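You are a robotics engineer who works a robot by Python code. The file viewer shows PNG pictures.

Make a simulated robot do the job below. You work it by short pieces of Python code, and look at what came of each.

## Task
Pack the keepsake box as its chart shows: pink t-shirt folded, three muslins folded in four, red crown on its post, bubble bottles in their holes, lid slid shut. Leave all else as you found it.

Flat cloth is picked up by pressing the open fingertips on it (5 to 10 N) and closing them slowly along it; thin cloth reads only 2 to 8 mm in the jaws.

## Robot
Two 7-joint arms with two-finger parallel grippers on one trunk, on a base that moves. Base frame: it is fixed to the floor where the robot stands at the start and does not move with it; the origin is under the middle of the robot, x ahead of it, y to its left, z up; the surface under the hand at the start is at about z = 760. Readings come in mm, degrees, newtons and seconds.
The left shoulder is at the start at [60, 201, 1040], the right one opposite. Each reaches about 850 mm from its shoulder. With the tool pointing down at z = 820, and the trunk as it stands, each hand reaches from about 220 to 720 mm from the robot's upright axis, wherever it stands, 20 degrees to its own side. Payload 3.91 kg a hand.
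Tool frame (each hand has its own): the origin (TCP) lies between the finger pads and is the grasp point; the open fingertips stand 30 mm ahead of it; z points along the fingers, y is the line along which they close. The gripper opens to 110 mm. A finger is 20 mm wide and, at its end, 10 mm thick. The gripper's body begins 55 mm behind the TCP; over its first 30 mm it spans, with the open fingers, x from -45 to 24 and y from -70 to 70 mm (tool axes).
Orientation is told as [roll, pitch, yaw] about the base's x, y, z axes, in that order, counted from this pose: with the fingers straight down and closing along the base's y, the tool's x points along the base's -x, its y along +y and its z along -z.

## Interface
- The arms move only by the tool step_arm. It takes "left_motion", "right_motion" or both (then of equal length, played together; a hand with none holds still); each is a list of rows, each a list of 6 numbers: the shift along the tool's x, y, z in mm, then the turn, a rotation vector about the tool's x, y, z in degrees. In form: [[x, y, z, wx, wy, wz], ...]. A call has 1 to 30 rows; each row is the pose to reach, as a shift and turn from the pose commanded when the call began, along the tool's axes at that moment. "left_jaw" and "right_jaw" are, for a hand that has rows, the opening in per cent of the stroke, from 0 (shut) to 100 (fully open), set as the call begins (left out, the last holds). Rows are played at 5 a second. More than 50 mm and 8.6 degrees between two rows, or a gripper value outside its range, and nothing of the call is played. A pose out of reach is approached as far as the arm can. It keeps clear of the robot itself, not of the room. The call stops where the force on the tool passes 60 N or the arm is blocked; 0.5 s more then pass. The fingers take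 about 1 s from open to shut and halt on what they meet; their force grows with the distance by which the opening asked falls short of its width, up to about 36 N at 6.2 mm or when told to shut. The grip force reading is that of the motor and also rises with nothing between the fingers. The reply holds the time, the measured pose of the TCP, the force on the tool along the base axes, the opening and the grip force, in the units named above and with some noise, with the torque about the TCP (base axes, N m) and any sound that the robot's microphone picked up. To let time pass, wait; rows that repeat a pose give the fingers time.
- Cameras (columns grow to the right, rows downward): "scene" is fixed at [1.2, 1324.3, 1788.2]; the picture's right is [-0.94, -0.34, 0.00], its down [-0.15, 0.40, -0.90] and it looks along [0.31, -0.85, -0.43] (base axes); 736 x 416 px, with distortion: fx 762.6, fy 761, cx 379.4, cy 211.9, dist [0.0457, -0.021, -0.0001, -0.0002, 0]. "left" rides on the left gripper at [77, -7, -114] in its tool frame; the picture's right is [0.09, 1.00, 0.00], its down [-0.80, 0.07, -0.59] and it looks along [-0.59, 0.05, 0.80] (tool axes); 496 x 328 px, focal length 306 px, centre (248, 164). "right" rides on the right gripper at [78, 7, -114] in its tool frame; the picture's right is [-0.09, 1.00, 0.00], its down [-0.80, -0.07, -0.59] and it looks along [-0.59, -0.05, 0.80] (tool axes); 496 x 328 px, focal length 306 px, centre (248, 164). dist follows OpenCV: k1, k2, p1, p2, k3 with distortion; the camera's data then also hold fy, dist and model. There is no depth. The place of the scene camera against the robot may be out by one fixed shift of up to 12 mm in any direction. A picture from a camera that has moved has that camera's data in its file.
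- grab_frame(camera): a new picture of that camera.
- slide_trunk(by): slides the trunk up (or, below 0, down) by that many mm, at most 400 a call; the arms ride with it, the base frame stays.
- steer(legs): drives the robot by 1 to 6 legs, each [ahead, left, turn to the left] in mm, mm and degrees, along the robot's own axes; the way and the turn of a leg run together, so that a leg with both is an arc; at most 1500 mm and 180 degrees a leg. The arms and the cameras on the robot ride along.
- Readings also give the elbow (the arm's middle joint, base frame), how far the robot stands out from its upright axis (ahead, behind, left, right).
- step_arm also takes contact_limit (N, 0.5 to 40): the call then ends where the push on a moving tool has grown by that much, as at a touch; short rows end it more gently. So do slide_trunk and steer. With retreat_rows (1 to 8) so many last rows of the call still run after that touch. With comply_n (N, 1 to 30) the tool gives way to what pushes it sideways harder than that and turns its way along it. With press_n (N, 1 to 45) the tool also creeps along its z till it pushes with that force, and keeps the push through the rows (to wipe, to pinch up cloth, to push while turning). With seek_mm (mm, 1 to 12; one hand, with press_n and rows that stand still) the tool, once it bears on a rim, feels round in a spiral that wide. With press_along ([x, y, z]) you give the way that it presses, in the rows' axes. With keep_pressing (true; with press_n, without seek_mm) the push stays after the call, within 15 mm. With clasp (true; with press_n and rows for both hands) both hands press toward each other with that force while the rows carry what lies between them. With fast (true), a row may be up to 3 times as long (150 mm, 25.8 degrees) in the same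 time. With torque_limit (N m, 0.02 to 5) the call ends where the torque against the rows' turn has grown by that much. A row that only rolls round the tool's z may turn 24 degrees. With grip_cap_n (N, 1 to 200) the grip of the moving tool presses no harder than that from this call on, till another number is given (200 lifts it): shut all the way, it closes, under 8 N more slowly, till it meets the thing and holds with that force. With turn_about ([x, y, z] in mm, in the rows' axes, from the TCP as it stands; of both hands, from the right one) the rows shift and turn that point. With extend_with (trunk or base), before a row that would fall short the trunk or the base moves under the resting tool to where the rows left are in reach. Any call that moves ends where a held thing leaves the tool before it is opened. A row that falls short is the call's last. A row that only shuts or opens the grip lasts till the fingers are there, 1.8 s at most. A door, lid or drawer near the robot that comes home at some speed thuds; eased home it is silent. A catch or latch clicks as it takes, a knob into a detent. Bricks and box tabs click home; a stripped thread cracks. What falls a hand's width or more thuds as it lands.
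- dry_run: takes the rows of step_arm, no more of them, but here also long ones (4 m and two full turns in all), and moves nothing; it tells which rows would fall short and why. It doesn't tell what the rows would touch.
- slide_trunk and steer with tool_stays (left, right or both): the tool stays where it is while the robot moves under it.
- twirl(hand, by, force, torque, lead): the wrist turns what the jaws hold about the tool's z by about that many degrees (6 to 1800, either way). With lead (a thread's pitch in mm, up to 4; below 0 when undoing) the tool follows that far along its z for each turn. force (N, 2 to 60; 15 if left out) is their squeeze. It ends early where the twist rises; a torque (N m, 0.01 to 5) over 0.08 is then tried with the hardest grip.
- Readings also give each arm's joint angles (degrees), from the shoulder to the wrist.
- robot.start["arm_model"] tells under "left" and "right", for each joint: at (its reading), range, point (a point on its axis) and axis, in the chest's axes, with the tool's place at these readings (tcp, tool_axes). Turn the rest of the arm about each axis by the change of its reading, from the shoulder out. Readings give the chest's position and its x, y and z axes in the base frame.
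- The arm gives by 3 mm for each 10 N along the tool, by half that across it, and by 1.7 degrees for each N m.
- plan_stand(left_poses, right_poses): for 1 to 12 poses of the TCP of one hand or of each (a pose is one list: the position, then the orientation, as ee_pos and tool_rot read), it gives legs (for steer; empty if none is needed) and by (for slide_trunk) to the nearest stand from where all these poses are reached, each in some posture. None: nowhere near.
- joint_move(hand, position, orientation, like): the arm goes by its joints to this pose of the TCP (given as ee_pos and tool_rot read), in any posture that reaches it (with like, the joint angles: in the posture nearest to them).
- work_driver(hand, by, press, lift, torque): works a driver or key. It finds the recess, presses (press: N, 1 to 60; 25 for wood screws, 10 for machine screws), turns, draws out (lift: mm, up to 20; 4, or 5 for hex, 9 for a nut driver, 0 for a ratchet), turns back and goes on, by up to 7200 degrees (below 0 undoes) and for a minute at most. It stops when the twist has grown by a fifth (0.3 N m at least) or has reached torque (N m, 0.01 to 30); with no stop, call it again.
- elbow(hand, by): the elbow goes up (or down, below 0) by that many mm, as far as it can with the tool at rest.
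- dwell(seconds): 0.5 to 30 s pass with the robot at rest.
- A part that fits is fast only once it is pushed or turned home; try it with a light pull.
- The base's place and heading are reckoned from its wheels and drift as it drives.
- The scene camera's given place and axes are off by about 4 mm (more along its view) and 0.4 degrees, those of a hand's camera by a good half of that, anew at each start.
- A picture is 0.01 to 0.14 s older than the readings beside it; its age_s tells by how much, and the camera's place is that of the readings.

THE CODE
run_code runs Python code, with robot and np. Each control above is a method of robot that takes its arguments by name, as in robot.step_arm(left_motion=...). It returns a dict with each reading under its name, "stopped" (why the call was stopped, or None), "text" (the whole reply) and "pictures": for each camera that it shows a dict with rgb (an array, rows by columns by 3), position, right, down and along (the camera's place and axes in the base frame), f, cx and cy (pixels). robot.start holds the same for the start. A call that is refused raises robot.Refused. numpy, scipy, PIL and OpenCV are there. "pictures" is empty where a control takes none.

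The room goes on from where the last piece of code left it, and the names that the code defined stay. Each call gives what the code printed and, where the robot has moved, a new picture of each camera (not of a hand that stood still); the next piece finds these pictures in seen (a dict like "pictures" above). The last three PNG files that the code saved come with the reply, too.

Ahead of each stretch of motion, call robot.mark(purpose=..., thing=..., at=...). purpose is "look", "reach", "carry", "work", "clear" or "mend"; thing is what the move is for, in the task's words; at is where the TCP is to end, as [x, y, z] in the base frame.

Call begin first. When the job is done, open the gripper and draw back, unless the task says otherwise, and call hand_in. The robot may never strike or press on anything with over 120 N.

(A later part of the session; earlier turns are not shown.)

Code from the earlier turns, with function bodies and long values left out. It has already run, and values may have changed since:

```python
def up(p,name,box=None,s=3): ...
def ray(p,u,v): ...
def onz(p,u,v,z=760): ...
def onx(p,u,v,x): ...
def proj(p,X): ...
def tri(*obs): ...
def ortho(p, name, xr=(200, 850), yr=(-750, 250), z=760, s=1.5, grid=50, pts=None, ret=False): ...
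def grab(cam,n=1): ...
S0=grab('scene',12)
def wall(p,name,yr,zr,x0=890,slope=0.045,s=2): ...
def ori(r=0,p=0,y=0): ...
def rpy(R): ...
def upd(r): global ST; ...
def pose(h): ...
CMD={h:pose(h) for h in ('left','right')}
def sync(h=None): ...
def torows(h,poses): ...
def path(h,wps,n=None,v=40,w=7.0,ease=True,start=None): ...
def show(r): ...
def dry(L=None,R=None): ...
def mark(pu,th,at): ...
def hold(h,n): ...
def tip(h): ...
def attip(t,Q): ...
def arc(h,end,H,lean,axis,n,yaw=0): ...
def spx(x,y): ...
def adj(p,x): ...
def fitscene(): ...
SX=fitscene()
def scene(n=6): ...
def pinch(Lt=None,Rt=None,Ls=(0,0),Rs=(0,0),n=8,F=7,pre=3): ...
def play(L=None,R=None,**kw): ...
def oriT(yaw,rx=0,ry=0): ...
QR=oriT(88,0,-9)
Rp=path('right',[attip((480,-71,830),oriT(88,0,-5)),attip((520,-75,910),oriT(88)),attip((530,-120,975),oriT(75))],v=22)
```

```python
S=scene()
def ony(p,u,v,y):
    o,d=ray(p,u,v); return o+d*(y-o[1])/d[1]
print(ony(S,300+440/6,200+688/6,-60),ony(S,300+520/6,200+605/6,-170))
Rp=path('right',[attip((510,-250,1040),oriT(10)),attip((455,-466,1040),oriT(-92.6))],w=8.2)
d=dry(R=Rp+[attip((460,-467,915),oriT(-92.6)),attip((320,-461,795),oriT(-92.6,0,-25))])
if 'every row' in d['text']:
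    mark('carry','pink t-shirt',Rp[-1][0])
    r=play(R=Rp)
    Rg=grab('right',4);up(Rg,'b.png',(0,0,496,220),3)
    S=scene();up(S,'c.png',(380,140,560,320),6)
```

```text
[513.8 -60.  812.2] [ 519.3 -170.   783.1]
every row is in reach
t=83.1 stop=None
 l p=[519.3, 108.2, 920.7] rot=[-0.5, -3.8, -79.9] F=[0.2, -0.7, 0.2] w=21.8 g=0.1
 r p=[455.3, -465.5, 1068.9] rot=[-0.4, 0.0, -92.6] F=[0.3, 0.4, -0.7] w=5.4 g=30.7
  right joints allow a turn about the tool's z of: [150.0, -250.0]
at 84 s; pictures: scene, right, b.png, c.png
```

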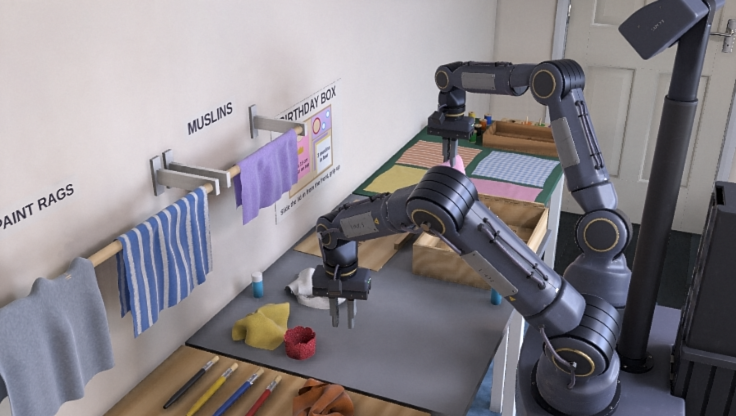

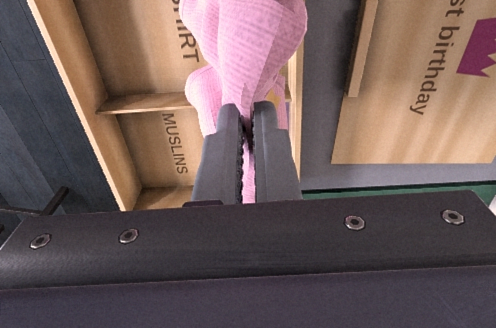

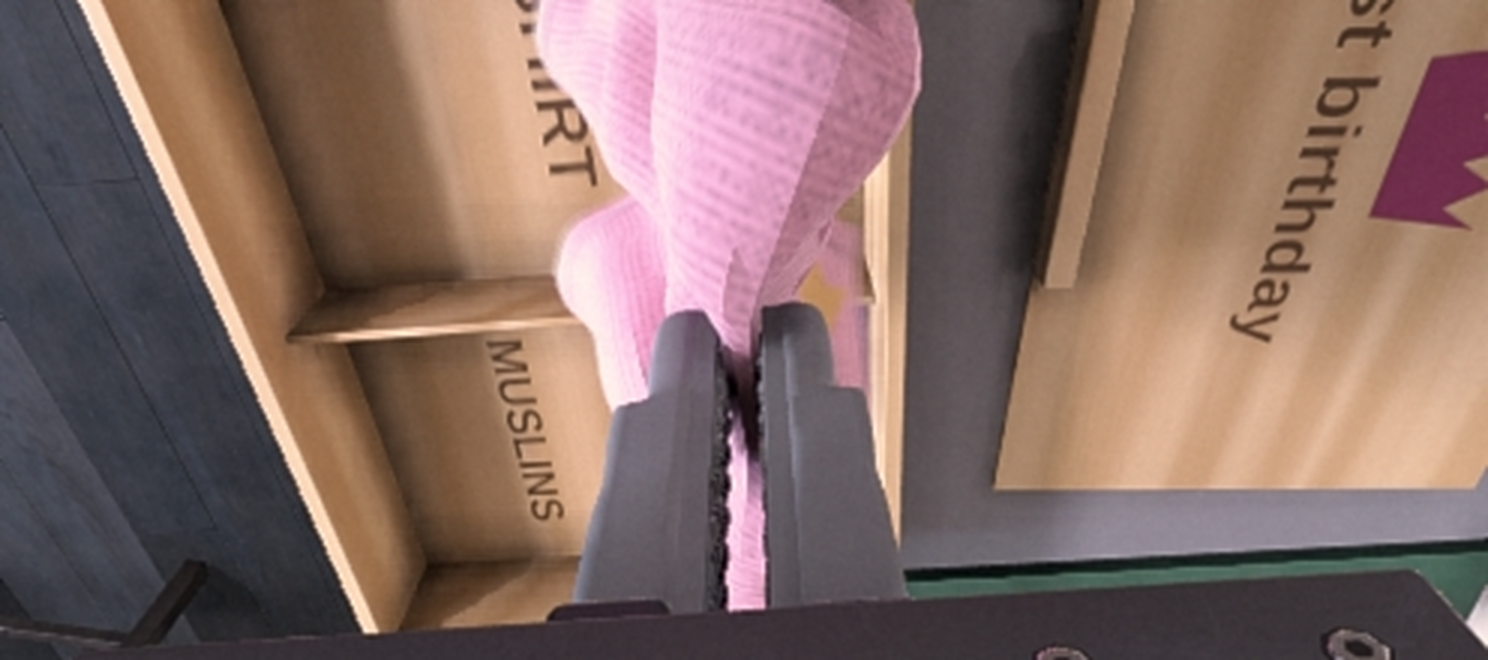

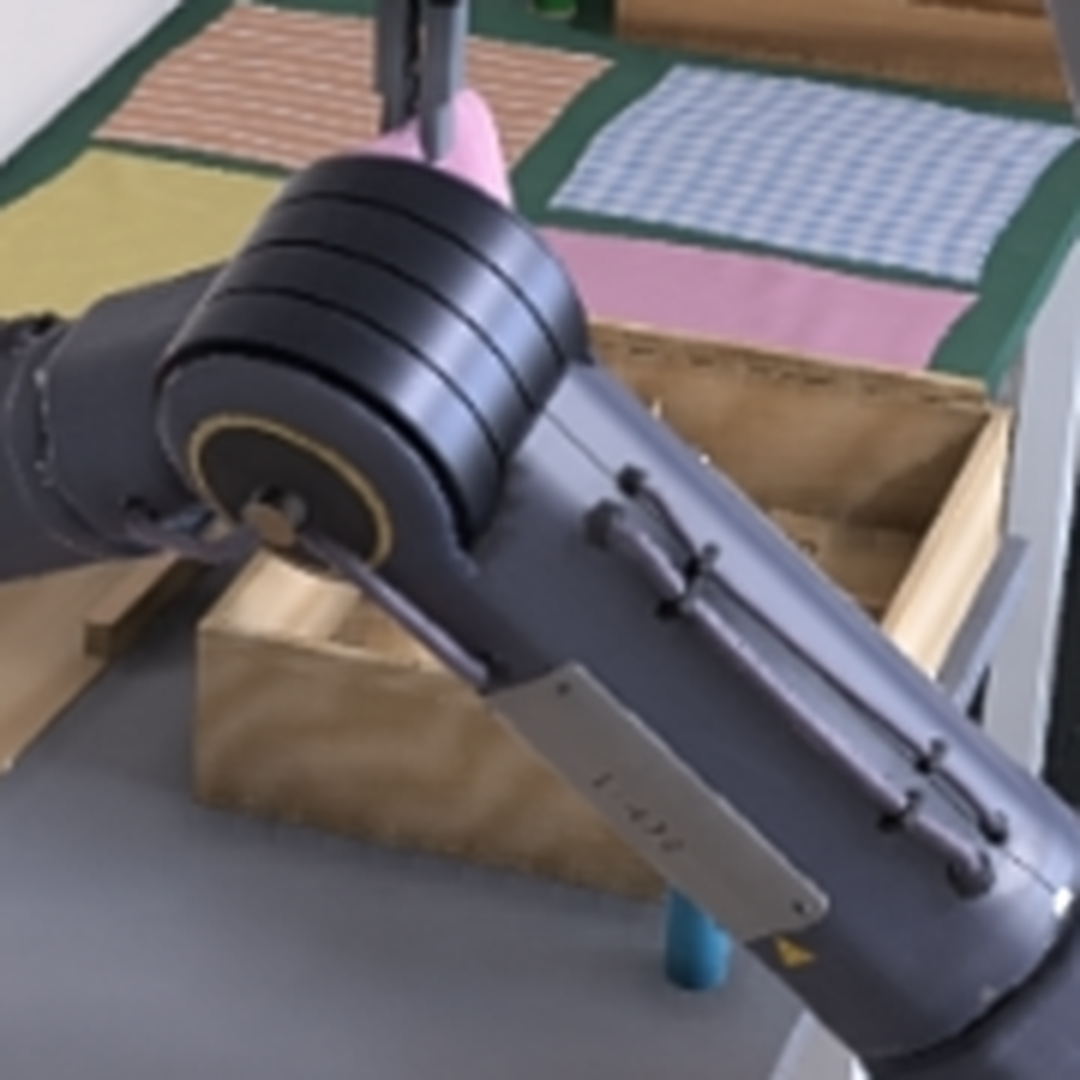

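```python
RB=Rg
ortho(RB,'a.png',(200,620),(-800,-380),z=768,s=2.2,grid=20)
print(onz(RB,325/3,289/3,768),onz(RB,425/3,565/3,768),onz(RB,995/3,489/3,765))
Lp=path('left',[((540,90,980),oriT(-90,0,-45)),((600,60,1020),oriT(-90,0,-100))],w=8)
Q=oriT(-92.6)
Rp=path('right',[attip((560,-471,1035),Q),attip((565,-472,962),Q),attip((480,-468,900),oriT(-92.6,0,-12)),attip((400,-464,850),oriT(-92.6,0,-24)),attip((345,-462,815),oriT(-92.6,0,-28)),attip((315,-460.5,800),oriT(-92.6,0,-28))],v=20)
print(len(Lp),len(Rp));d=dry(L=Lp,R=Rp)
```

```text
[ 236.5 -545.8  768. ] [ 224.5 -722.7  768. ] [ 561.7 -711.7  765. ]
14 26
every row is in reach
at 86 s; pictures: scene, a.png
```

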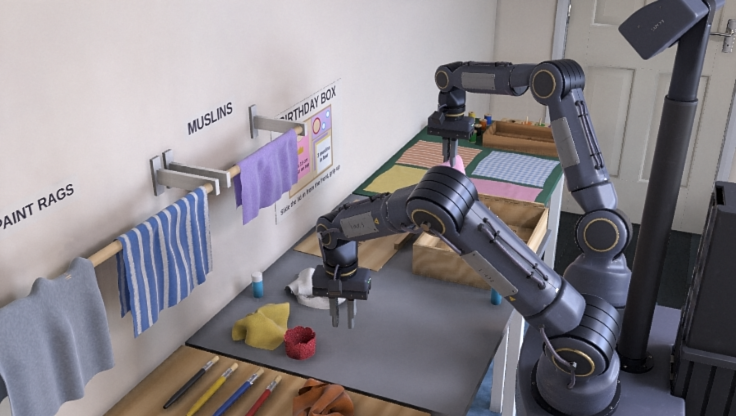

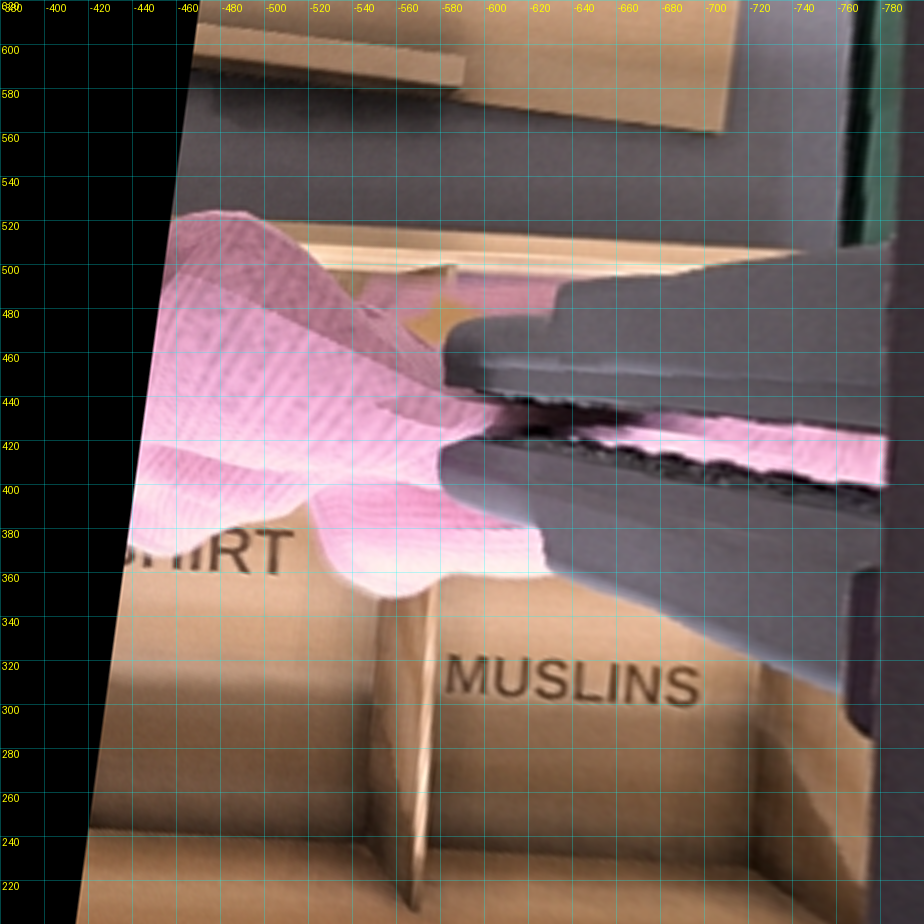

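```python
Rp=path('right',[attip((585,-469,1030),Q),attip((590,-469,955),Q),attip((480,-464,895),oriT(-92.6,0,-12)),attip((400,-460,848),oriT(-92.6,0,-24)),attip((345,-457,815),oriT(-92.6,0,-28)),attip((312,-455.5,800),oriT(-92.6,0,-28))],v=20)
Lp=path('left',[((540,90,980),oriT(-90,0,-45)),((600,60,1020),oriT(-90,0,-100))],n=20)
print(len(Rp));d=dry(L=Lp,R=Rp)
if 'every row' in d['text']:
    mark('carry','pink t-shirt',Rp[-1][0])
    r=play(L=Lp,R=Rp,lj=55)
    Rg=grab('right',4);up(Rg,'b.png',(0,0,496,220),3)
    S=scene();up(S,'c.png',(380,140,560,320),6)
    LM=grab('left',4);up(LM,'a.png',(0,0,496,220),3)
```

```text
28
every row is in reach
t=93.8 stop=None
 l p=[599.8, 58.9, 1020.0] rot=[100.0, 0.2, -90.2] F=[-0.7, 0.1, 0.3] w=60.9 g=0.1
 r p=[297.2, -454.8, 826.5] rot=[27.9, 1.3, -92.4] F=[-0.2, 0.3, -0.4] w=5.4 g=30.4
  left joints allow a turn about the tool's z of: [250.0, -100.0]
  right joints allow a turn about the tool's z of: [220.0, -270.0]
at 95 s; pictures: scene, right, left, b.png, c.png, a.png
```

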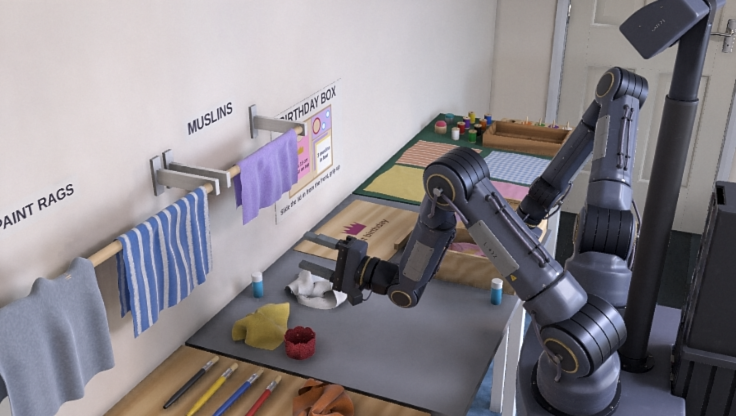

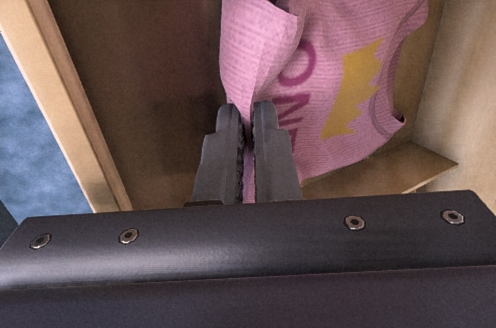

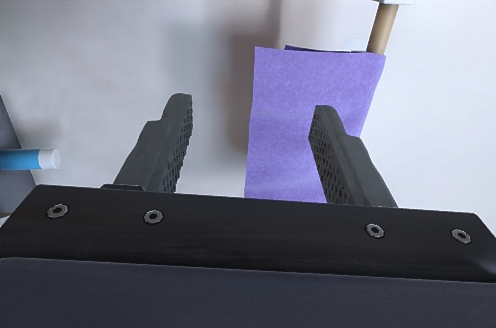

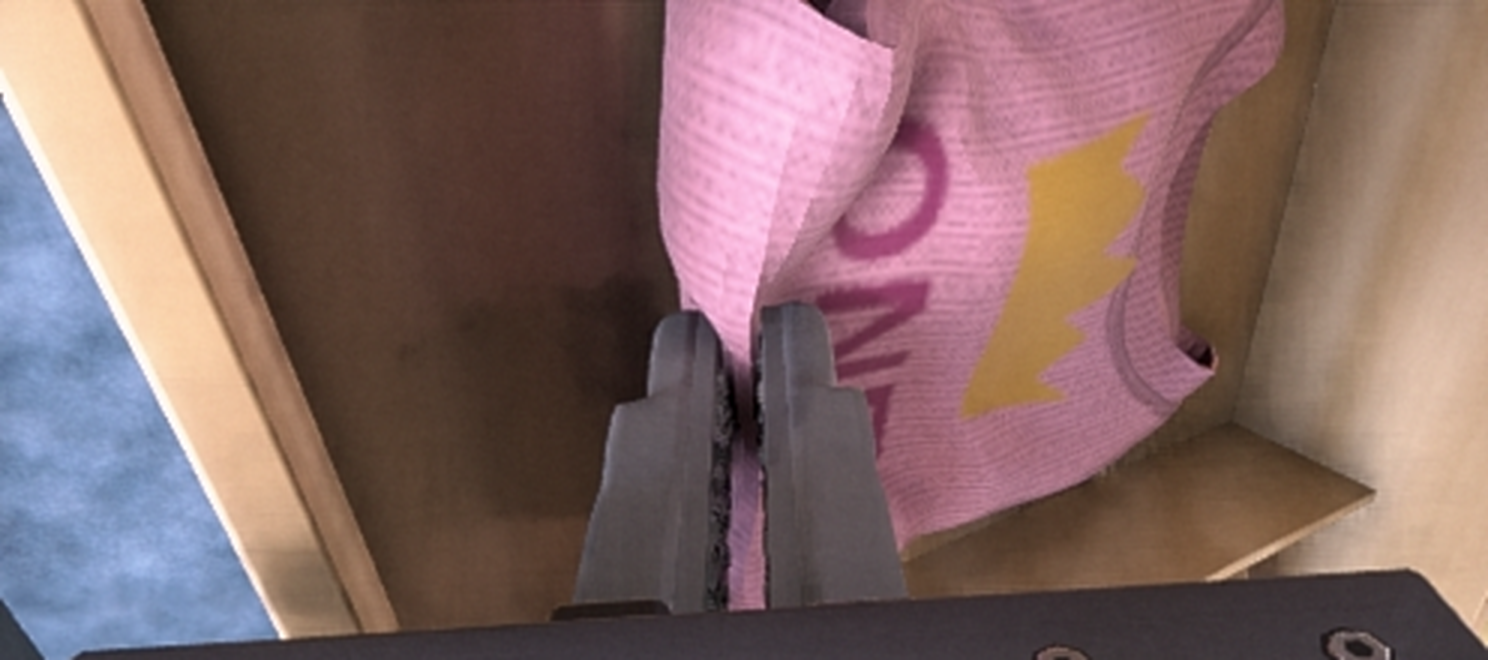

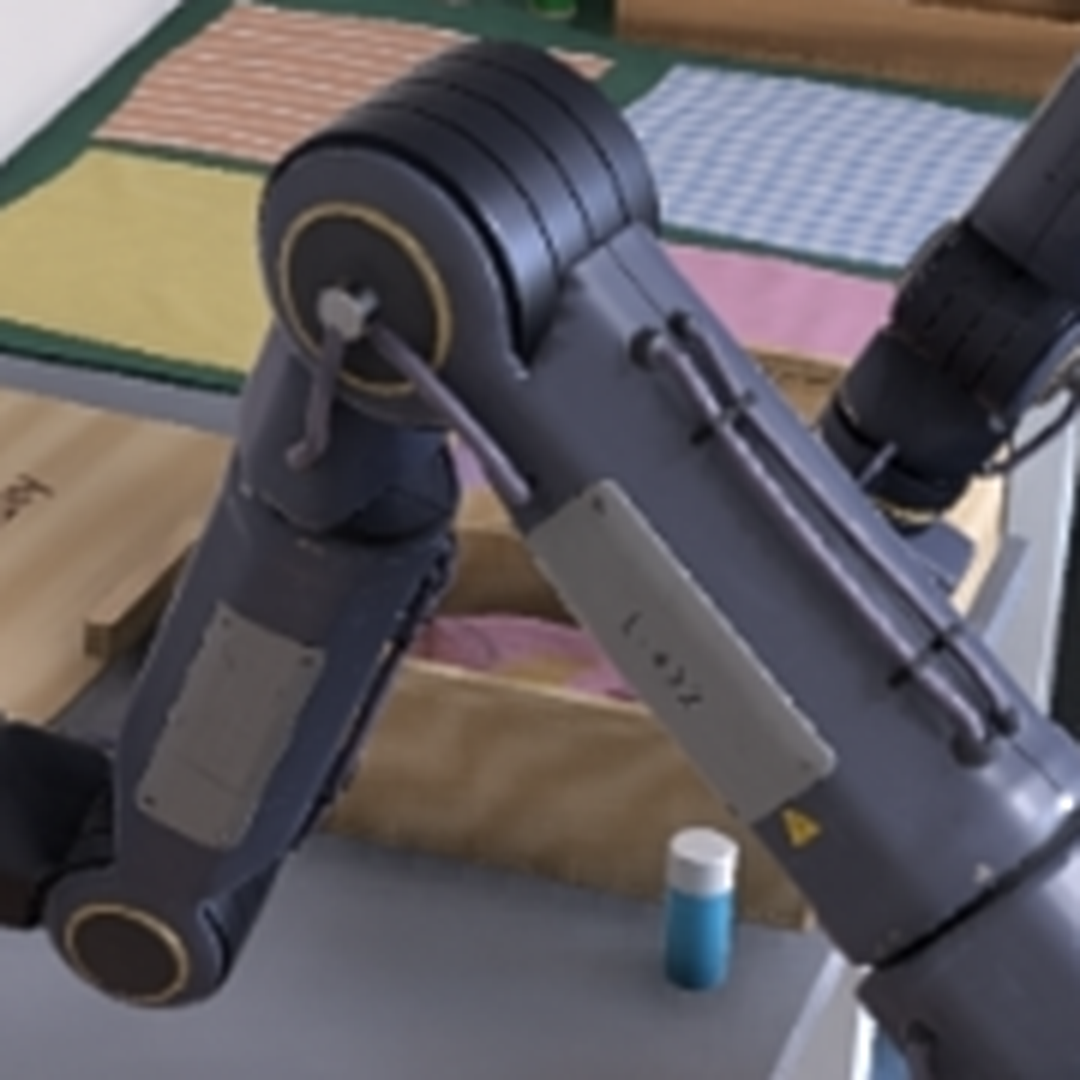

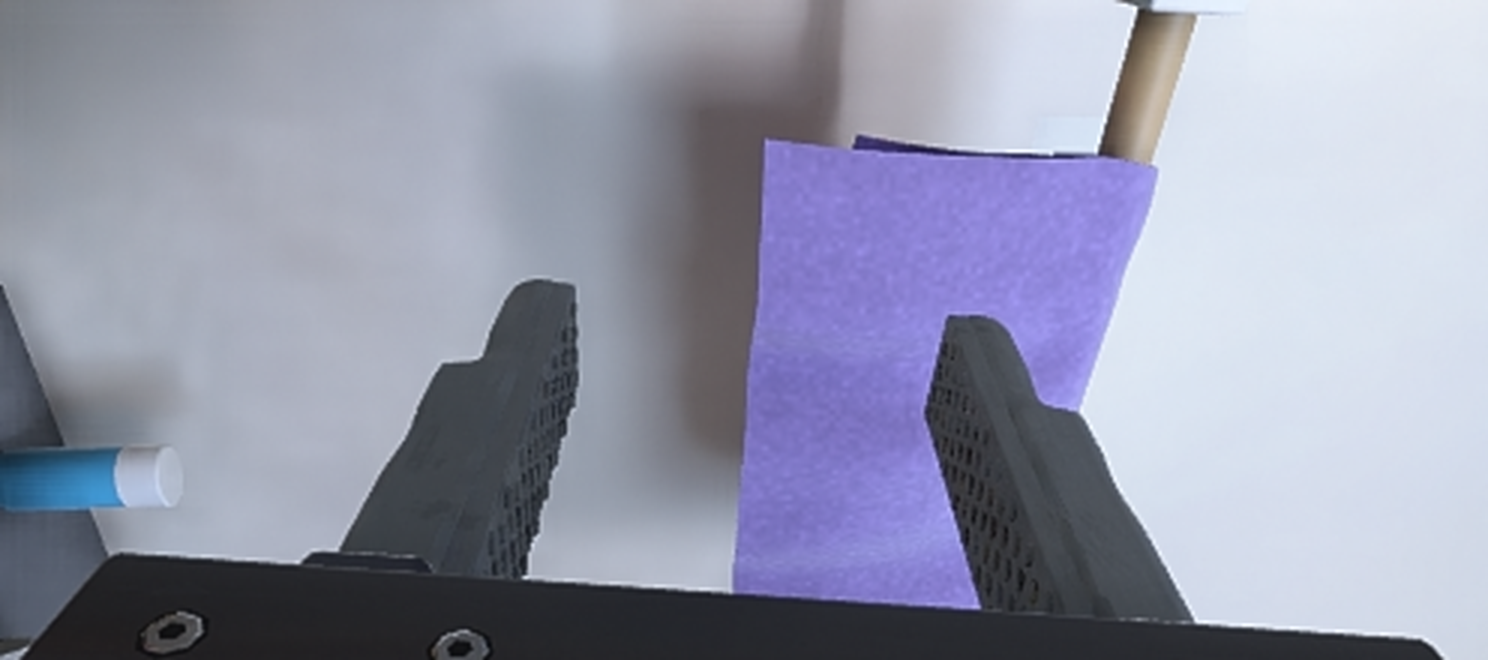

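```python
print(onz(Rg,1215/3,370/3,785),onz(Rg,1275/3,70/3,785),onz(Rg,1235/3,422/3,768))
mark('carry','pink t-shirt',(300,-455,815))
r=play(R=path('right',[attip((310,-455.5,789),oriT(-92.6,0,-24))],n=2),quiet=True)
mark('clear','pink t-shirt',(370,-440,1010))
Rp=path('right',[attip((305,-455,789),oriT(-92.6,0,-15)),attip((291,-455,790),oriT(-92.6,0,-4))],n=4,ease=False)
Rp+=path('right',[attip((293,-455,850),oriT(-92.6,0,-2)),attip((360,-420,980),oriT(-70,0,0))],start=Rp[-1],v=35)
r=play(R=Rp,rj=27,contact_limit=None) if False else play(R=Rp,rj=27)
Rg=grab('right',4);up(Rg,'b.png',(0,0,496,220),3);ortho(Rg,'a.png',(200,560),(-640,-320),z=785,s=2.5,grid=20)
```

```text
[ 458.3 -520.8  785. ] [ 459.6 -442.6  785. ] [ 497.2 -562.7  768. ]
t=98.9 stop=None
 l p=[599.8, 59.1, 1020.0] rot=[100.0, 0.2, -90.2] F=[-0.2, 0.1, 0.2] w=60.9 g=0.0
 r p=[360.0, -419.5, 1010.3] rot=[-0.4, 0.2, -69.9] F=[0.0, 0.1, -0.3] w=29.2 g=0.0
  right joints allow a turn about the tool's z of: [190.0, -220.0]
at 99 s; pictures: scene, right, b.png, a.png
```

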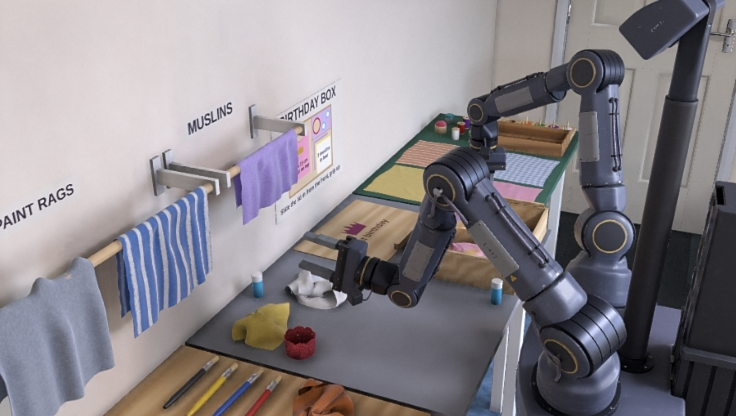

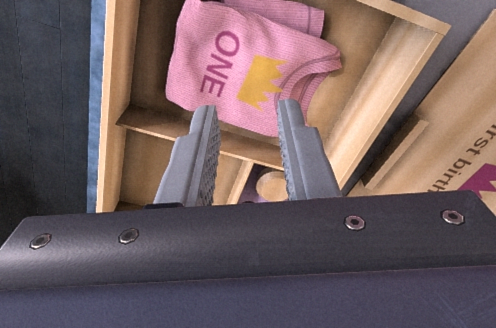

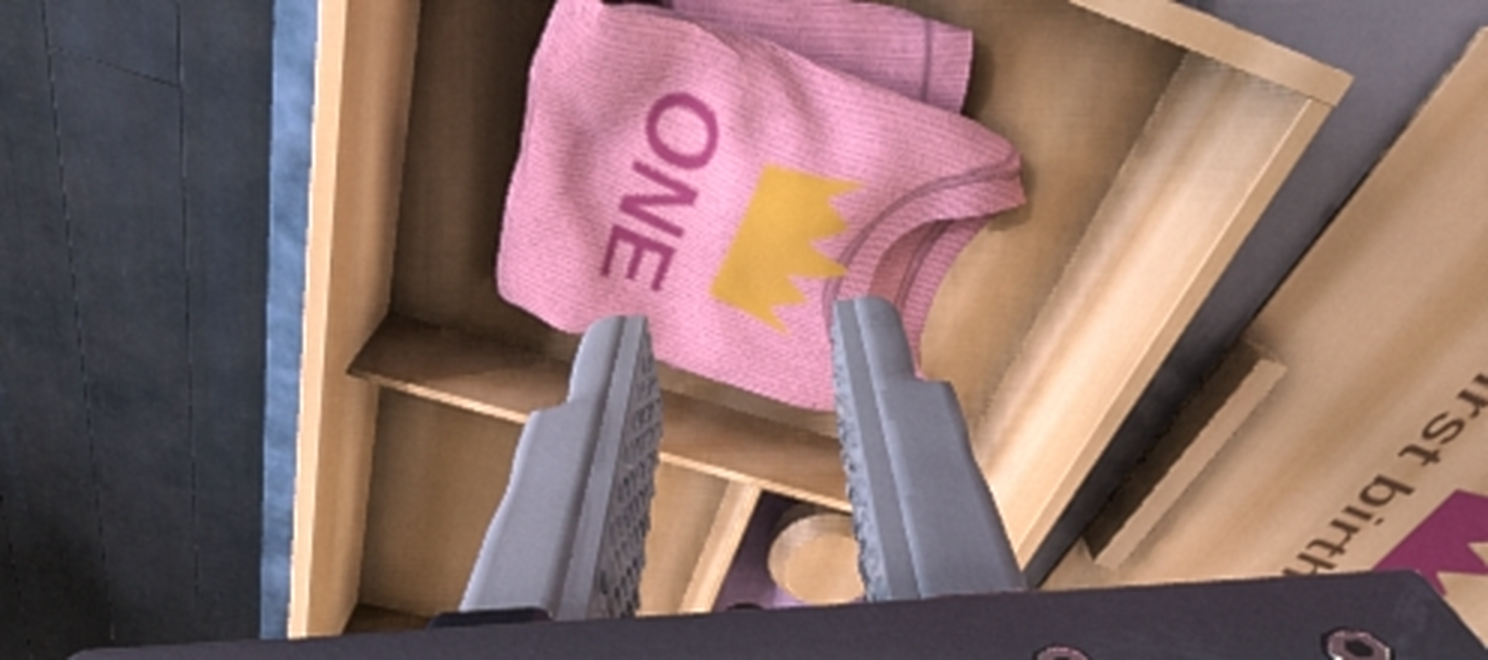

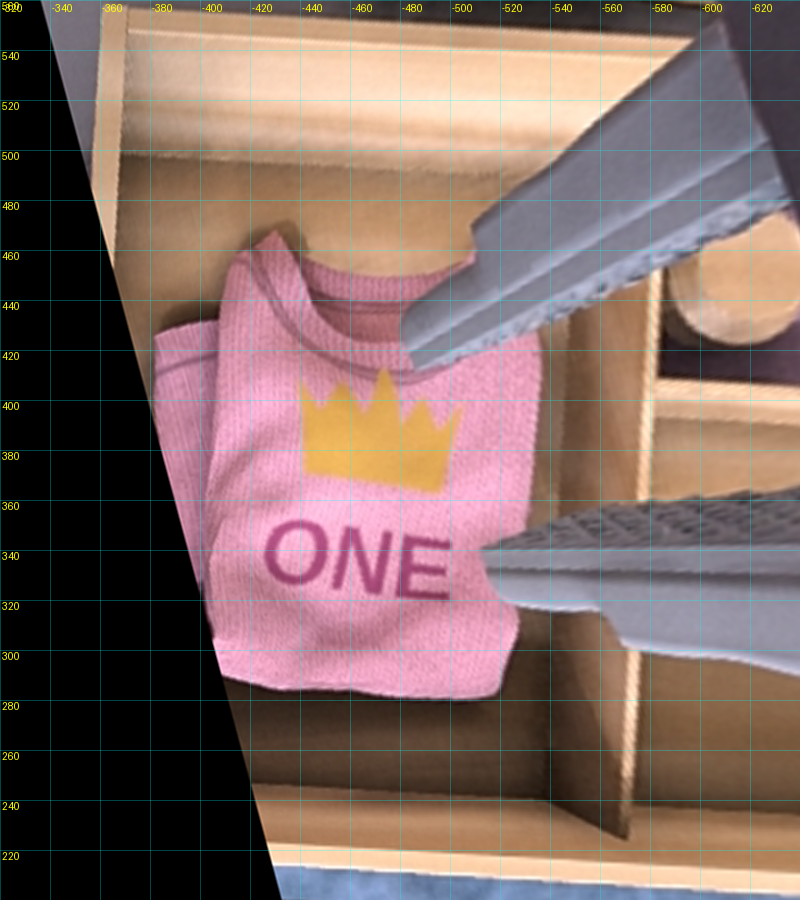

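```python
S0a=adj(S0,SX)
print('FL',tri((LM,255,46.3),(S0a,243.5,225)),'BL',tri((LM,857/3,136/3),(S0a,236.5,209.3)),'top',tri((LM,1157/3,168/3),(S0a,240,164.5)))
Rp=path('right',[((500,-330,1010),oriT(-85,0,-45)),((610,-240,1010),oriT(-90,0,-105))],w=8)
d=dry(R=Rp)
if 'every row' in d['text']:
    mark('reach','purple muslin',Rp[-1][0])
    r=play(R=Rp,rj=55)
    RM=grab('right',4);up(RM,'a.png',(0,0,496,220),3)
    S=scene();up(S,'b.png',(210,110,330,240),8)
```

```text
FL (array([ 765.6,   57.8, 1056.2]), [0.9, 0.9]) BL (array([ 780.9,   55.3, 1089.8]), [1.1, 1.1]) top (array([ 767.2,   51.3, 1191.9]), [2.6, 2.6])
every row is in reach
t=103.0 stop=None
 l p=[599.8, 59.1, 1020.1] rot=[100.0, 0.2, -90.1] F=[-0.3, 0.3, 0.7] w=60.9 g=0.0
 r p=[610.5, -240.1, 1009.3] rot=[104.8, -0.1, -90.3] F=[-0.3, 0.0, -0.1] w=60.5 g=0.1
  right joints allow a turn about the tool's z of: [200.0, -340.0]
at 103 s; pictures: scene, right, a.png, b.png
```

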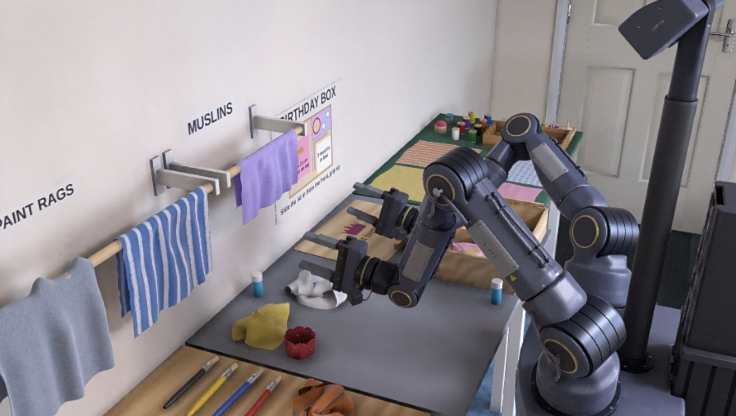

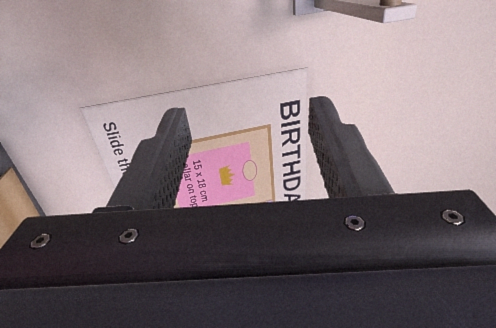

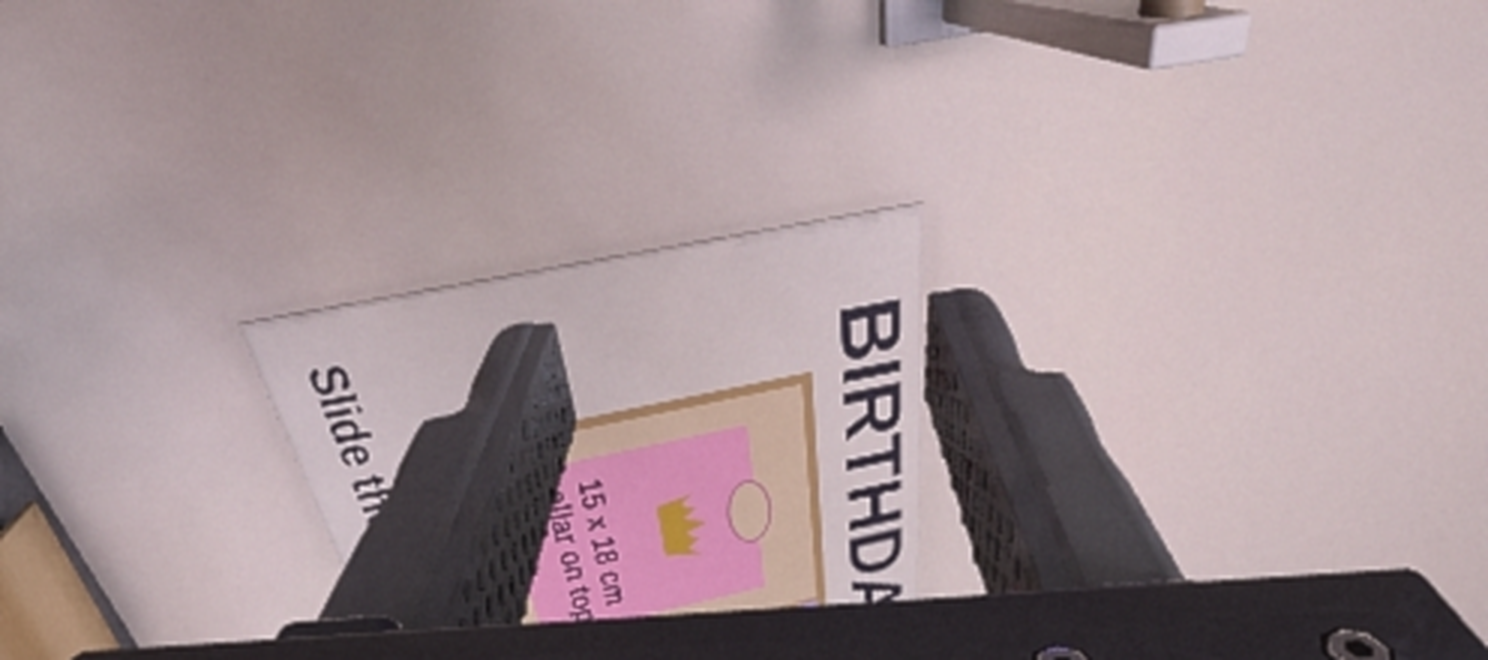

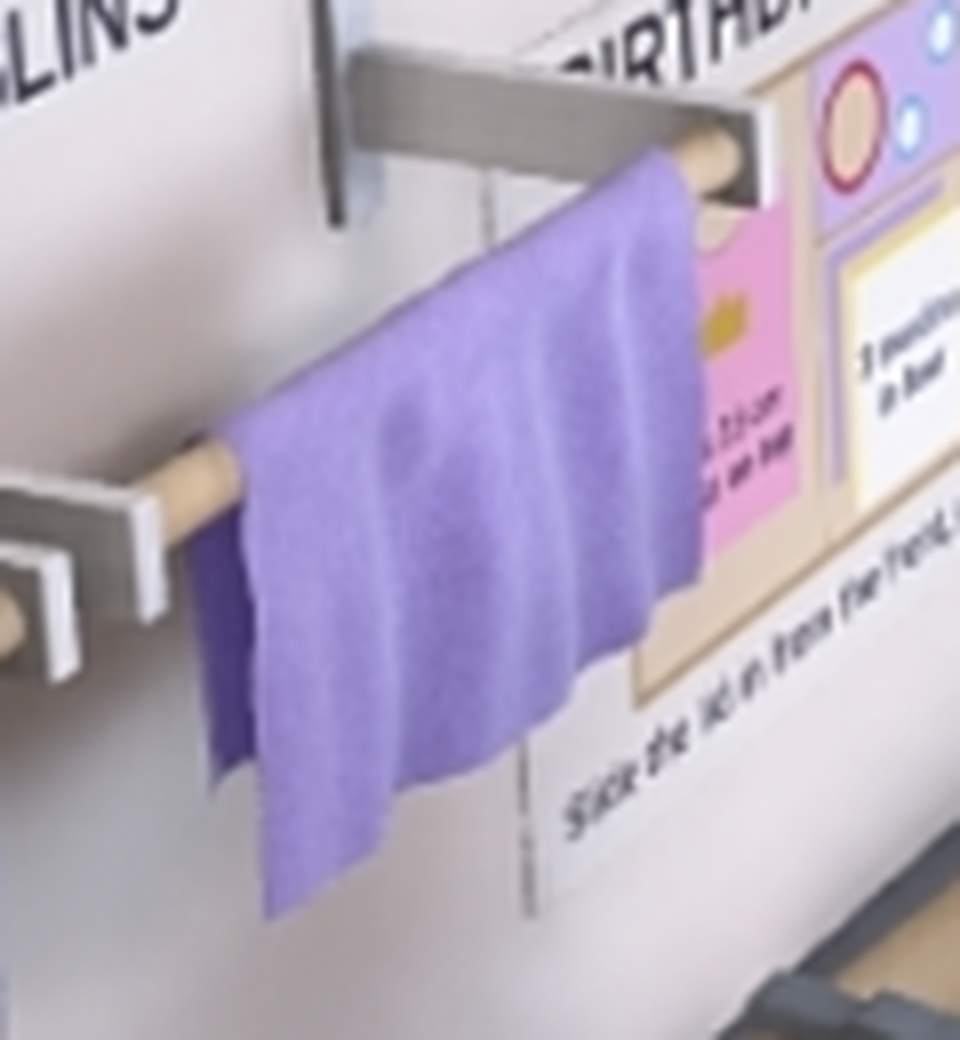

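```python
FR=onz(S,297.4,182.5,1056);print(FR, onz(S,210+690/8,110+175/8,1185))
QU=oriT(-90,0,-135)
Lp=path('left',[attip((735,47,1020),QU)],w=8);Rp=path('right',[attip((725,FR[1]+11,1020),QU)],w=8)
d=dry(L=Lp+[attip((770,47,1068),QU)],R=Rp+[attip((760,FR[1]+11,1068),QU)])
if 'every row' in d['text']:
    mark('reach','purple muslin',Rp[-1][0])
    r=play(L=Lp,R=Rp)
    RM=grab('right',4);up(RM,'a.png',(0,0,496,220),3);LM2=grab('left',4);up(LM2,'b.png',(0,0,496,220),3)
    S=scene();up(S,'c.png',(210,130,350,290),6)
```

```text
[ 755.7 -191.2 1056. ] [ 752.6 -192.4 1185. ]
every row is in reach
t=104.7 stop=None
 l p=[712.7, 46.6, 998.9] rot=[135.2, 0.1, -90.1] F=[-0.1, 0.5, 0.3] w=60.9 g=0.1
 r p=[702.9, -179.7, 996.6] rot=[134.8, 0.0, -90.0] F=[-0.3, 0.1, 0.0] w=60.5 g=0.1
  left joints allow a turn about the tool's z of: [270.0, -90.0]
  right joints allow a turn about the tool's z of: [120.0, -290.0]
at 105 s; pictures: scene, right, left, a.png, b.png, c.png
```

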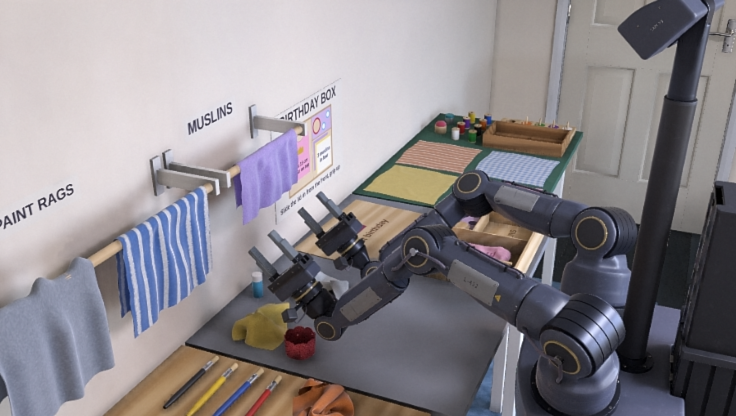

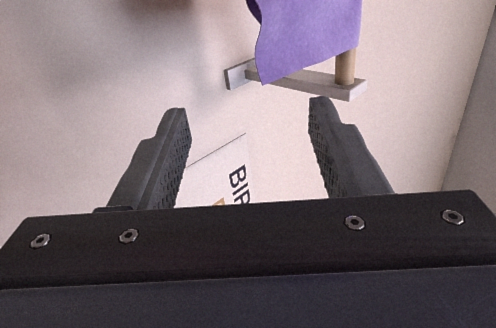

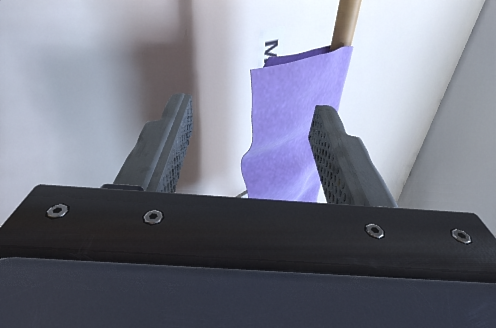

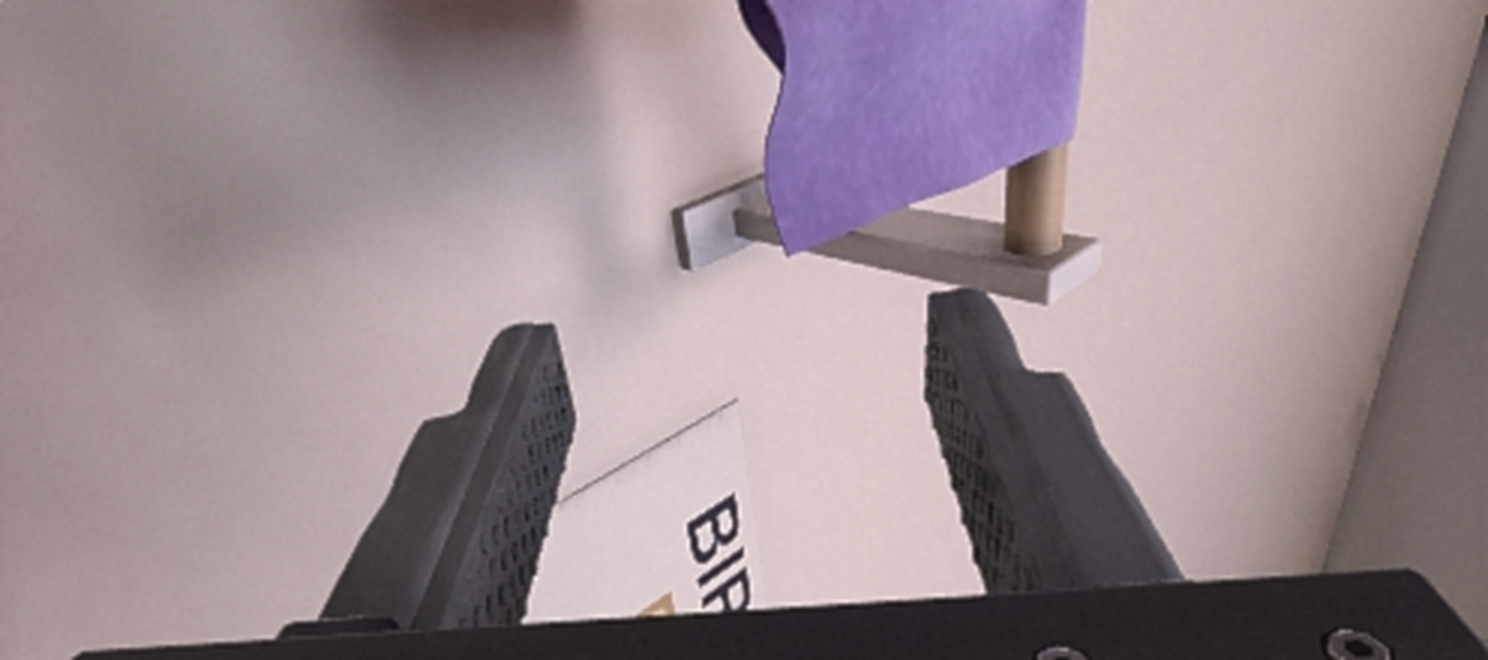

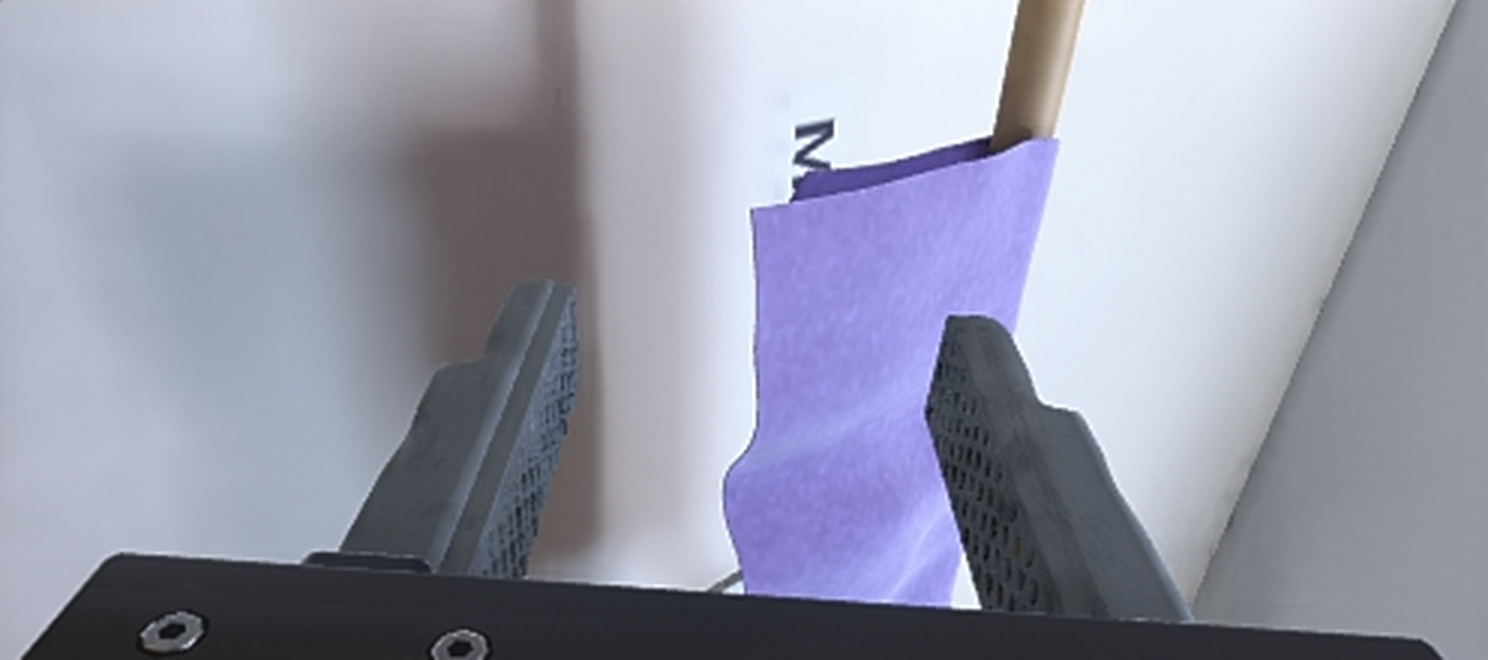

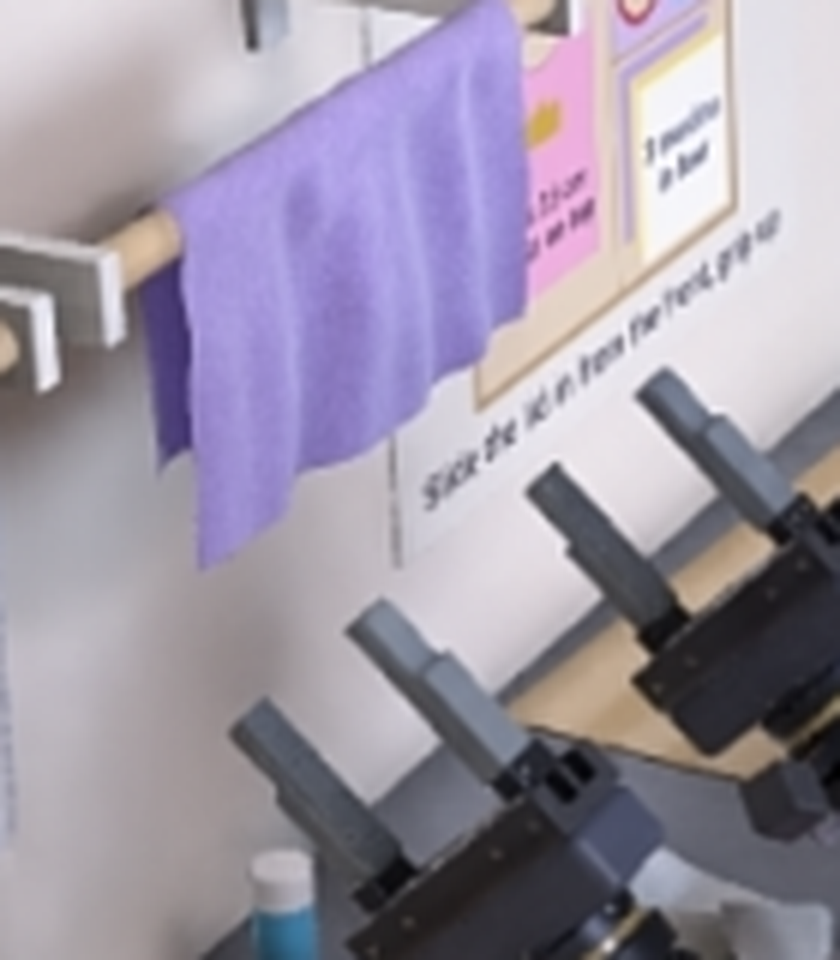

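```python
print(tri((RM,790/3,257/3),(S,297.4,182.5)))
print(tri((LM2,752/3,209/3),(S,243.5,225)),tri((LM2,752/3,209/3),(LM,255,46.3)))
```

```text
(array([ 751.7, -183.2, 1059.9]), [0.0, 0.0])
(array([ 766.9,   56.1, 1055.6]), [0.9, 0.9]) (array([ 768. ,   57.1, 1055.8]), [0.7, 0.7])
at 105 s; pictures: none, as the robot has not moved
```

```python
Lp=path('left',[attip((769,48,1073),QU)],v=22);Rp=path('right',[attip((755,-174,1077),QU)],v=22)
mark('reach','purple muslin',Rp[-1][0])
r=play(L=Lp,R=Rp)
r=play(L=hold('left',1),R=hold('right',1),lj=0,rj=0,grip_cap_n=25)
up(grab('right',3),'a.png',(100,0,400,220),3);up(grab('left',3),'b.png',(100,0,400,220),3)
S=scene();up(S,'c.png',(210,130,350,290),6)
```

```text
t=106.8 stop=None
 l p=[747.2, 46.9, 1051.0] rot=[135.1, 0.1, -90.0] F=[-0.1, 0.6, 0.3] w=60.9 g=0.1
 r p=[734.8, -174.8, 1056.5] rot=[134.7, 0.0, -90.1] F=[-0.1, 0.1, 0.1] w=60.5 g=0.1
  left joints allow a turn about the tool's z of: [270.0, -90.0]
  right joints allow a turn about the tool's z of: [120.0, -280.0]
t=109.8 stop=None
 l p=[747.8, 47.5, 1051.2] rot=[134.9, 0.2, -90.2] F=[-0.4, 0.2, 1.0] w=1.7 g=22.1
 r p=[734.8, -174.0, 1055.9] rot=[134.7, 0.2, -90.1] F=[-0.1, -0.1, 0.1] w=1.7 g=21.8
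  left_mean force: [-0.25, 0.47, 0.5]
  right_mean force: [-0.12, -0.03, 0.08]
  left joints allow a turn about the tool's z of: [270.0, -90.0]
  right joints allow a turn about the tool's z of: [120.0, -280.0]
at 110 s; pictures: scene, right, left, a.png, b.png, c.png
```

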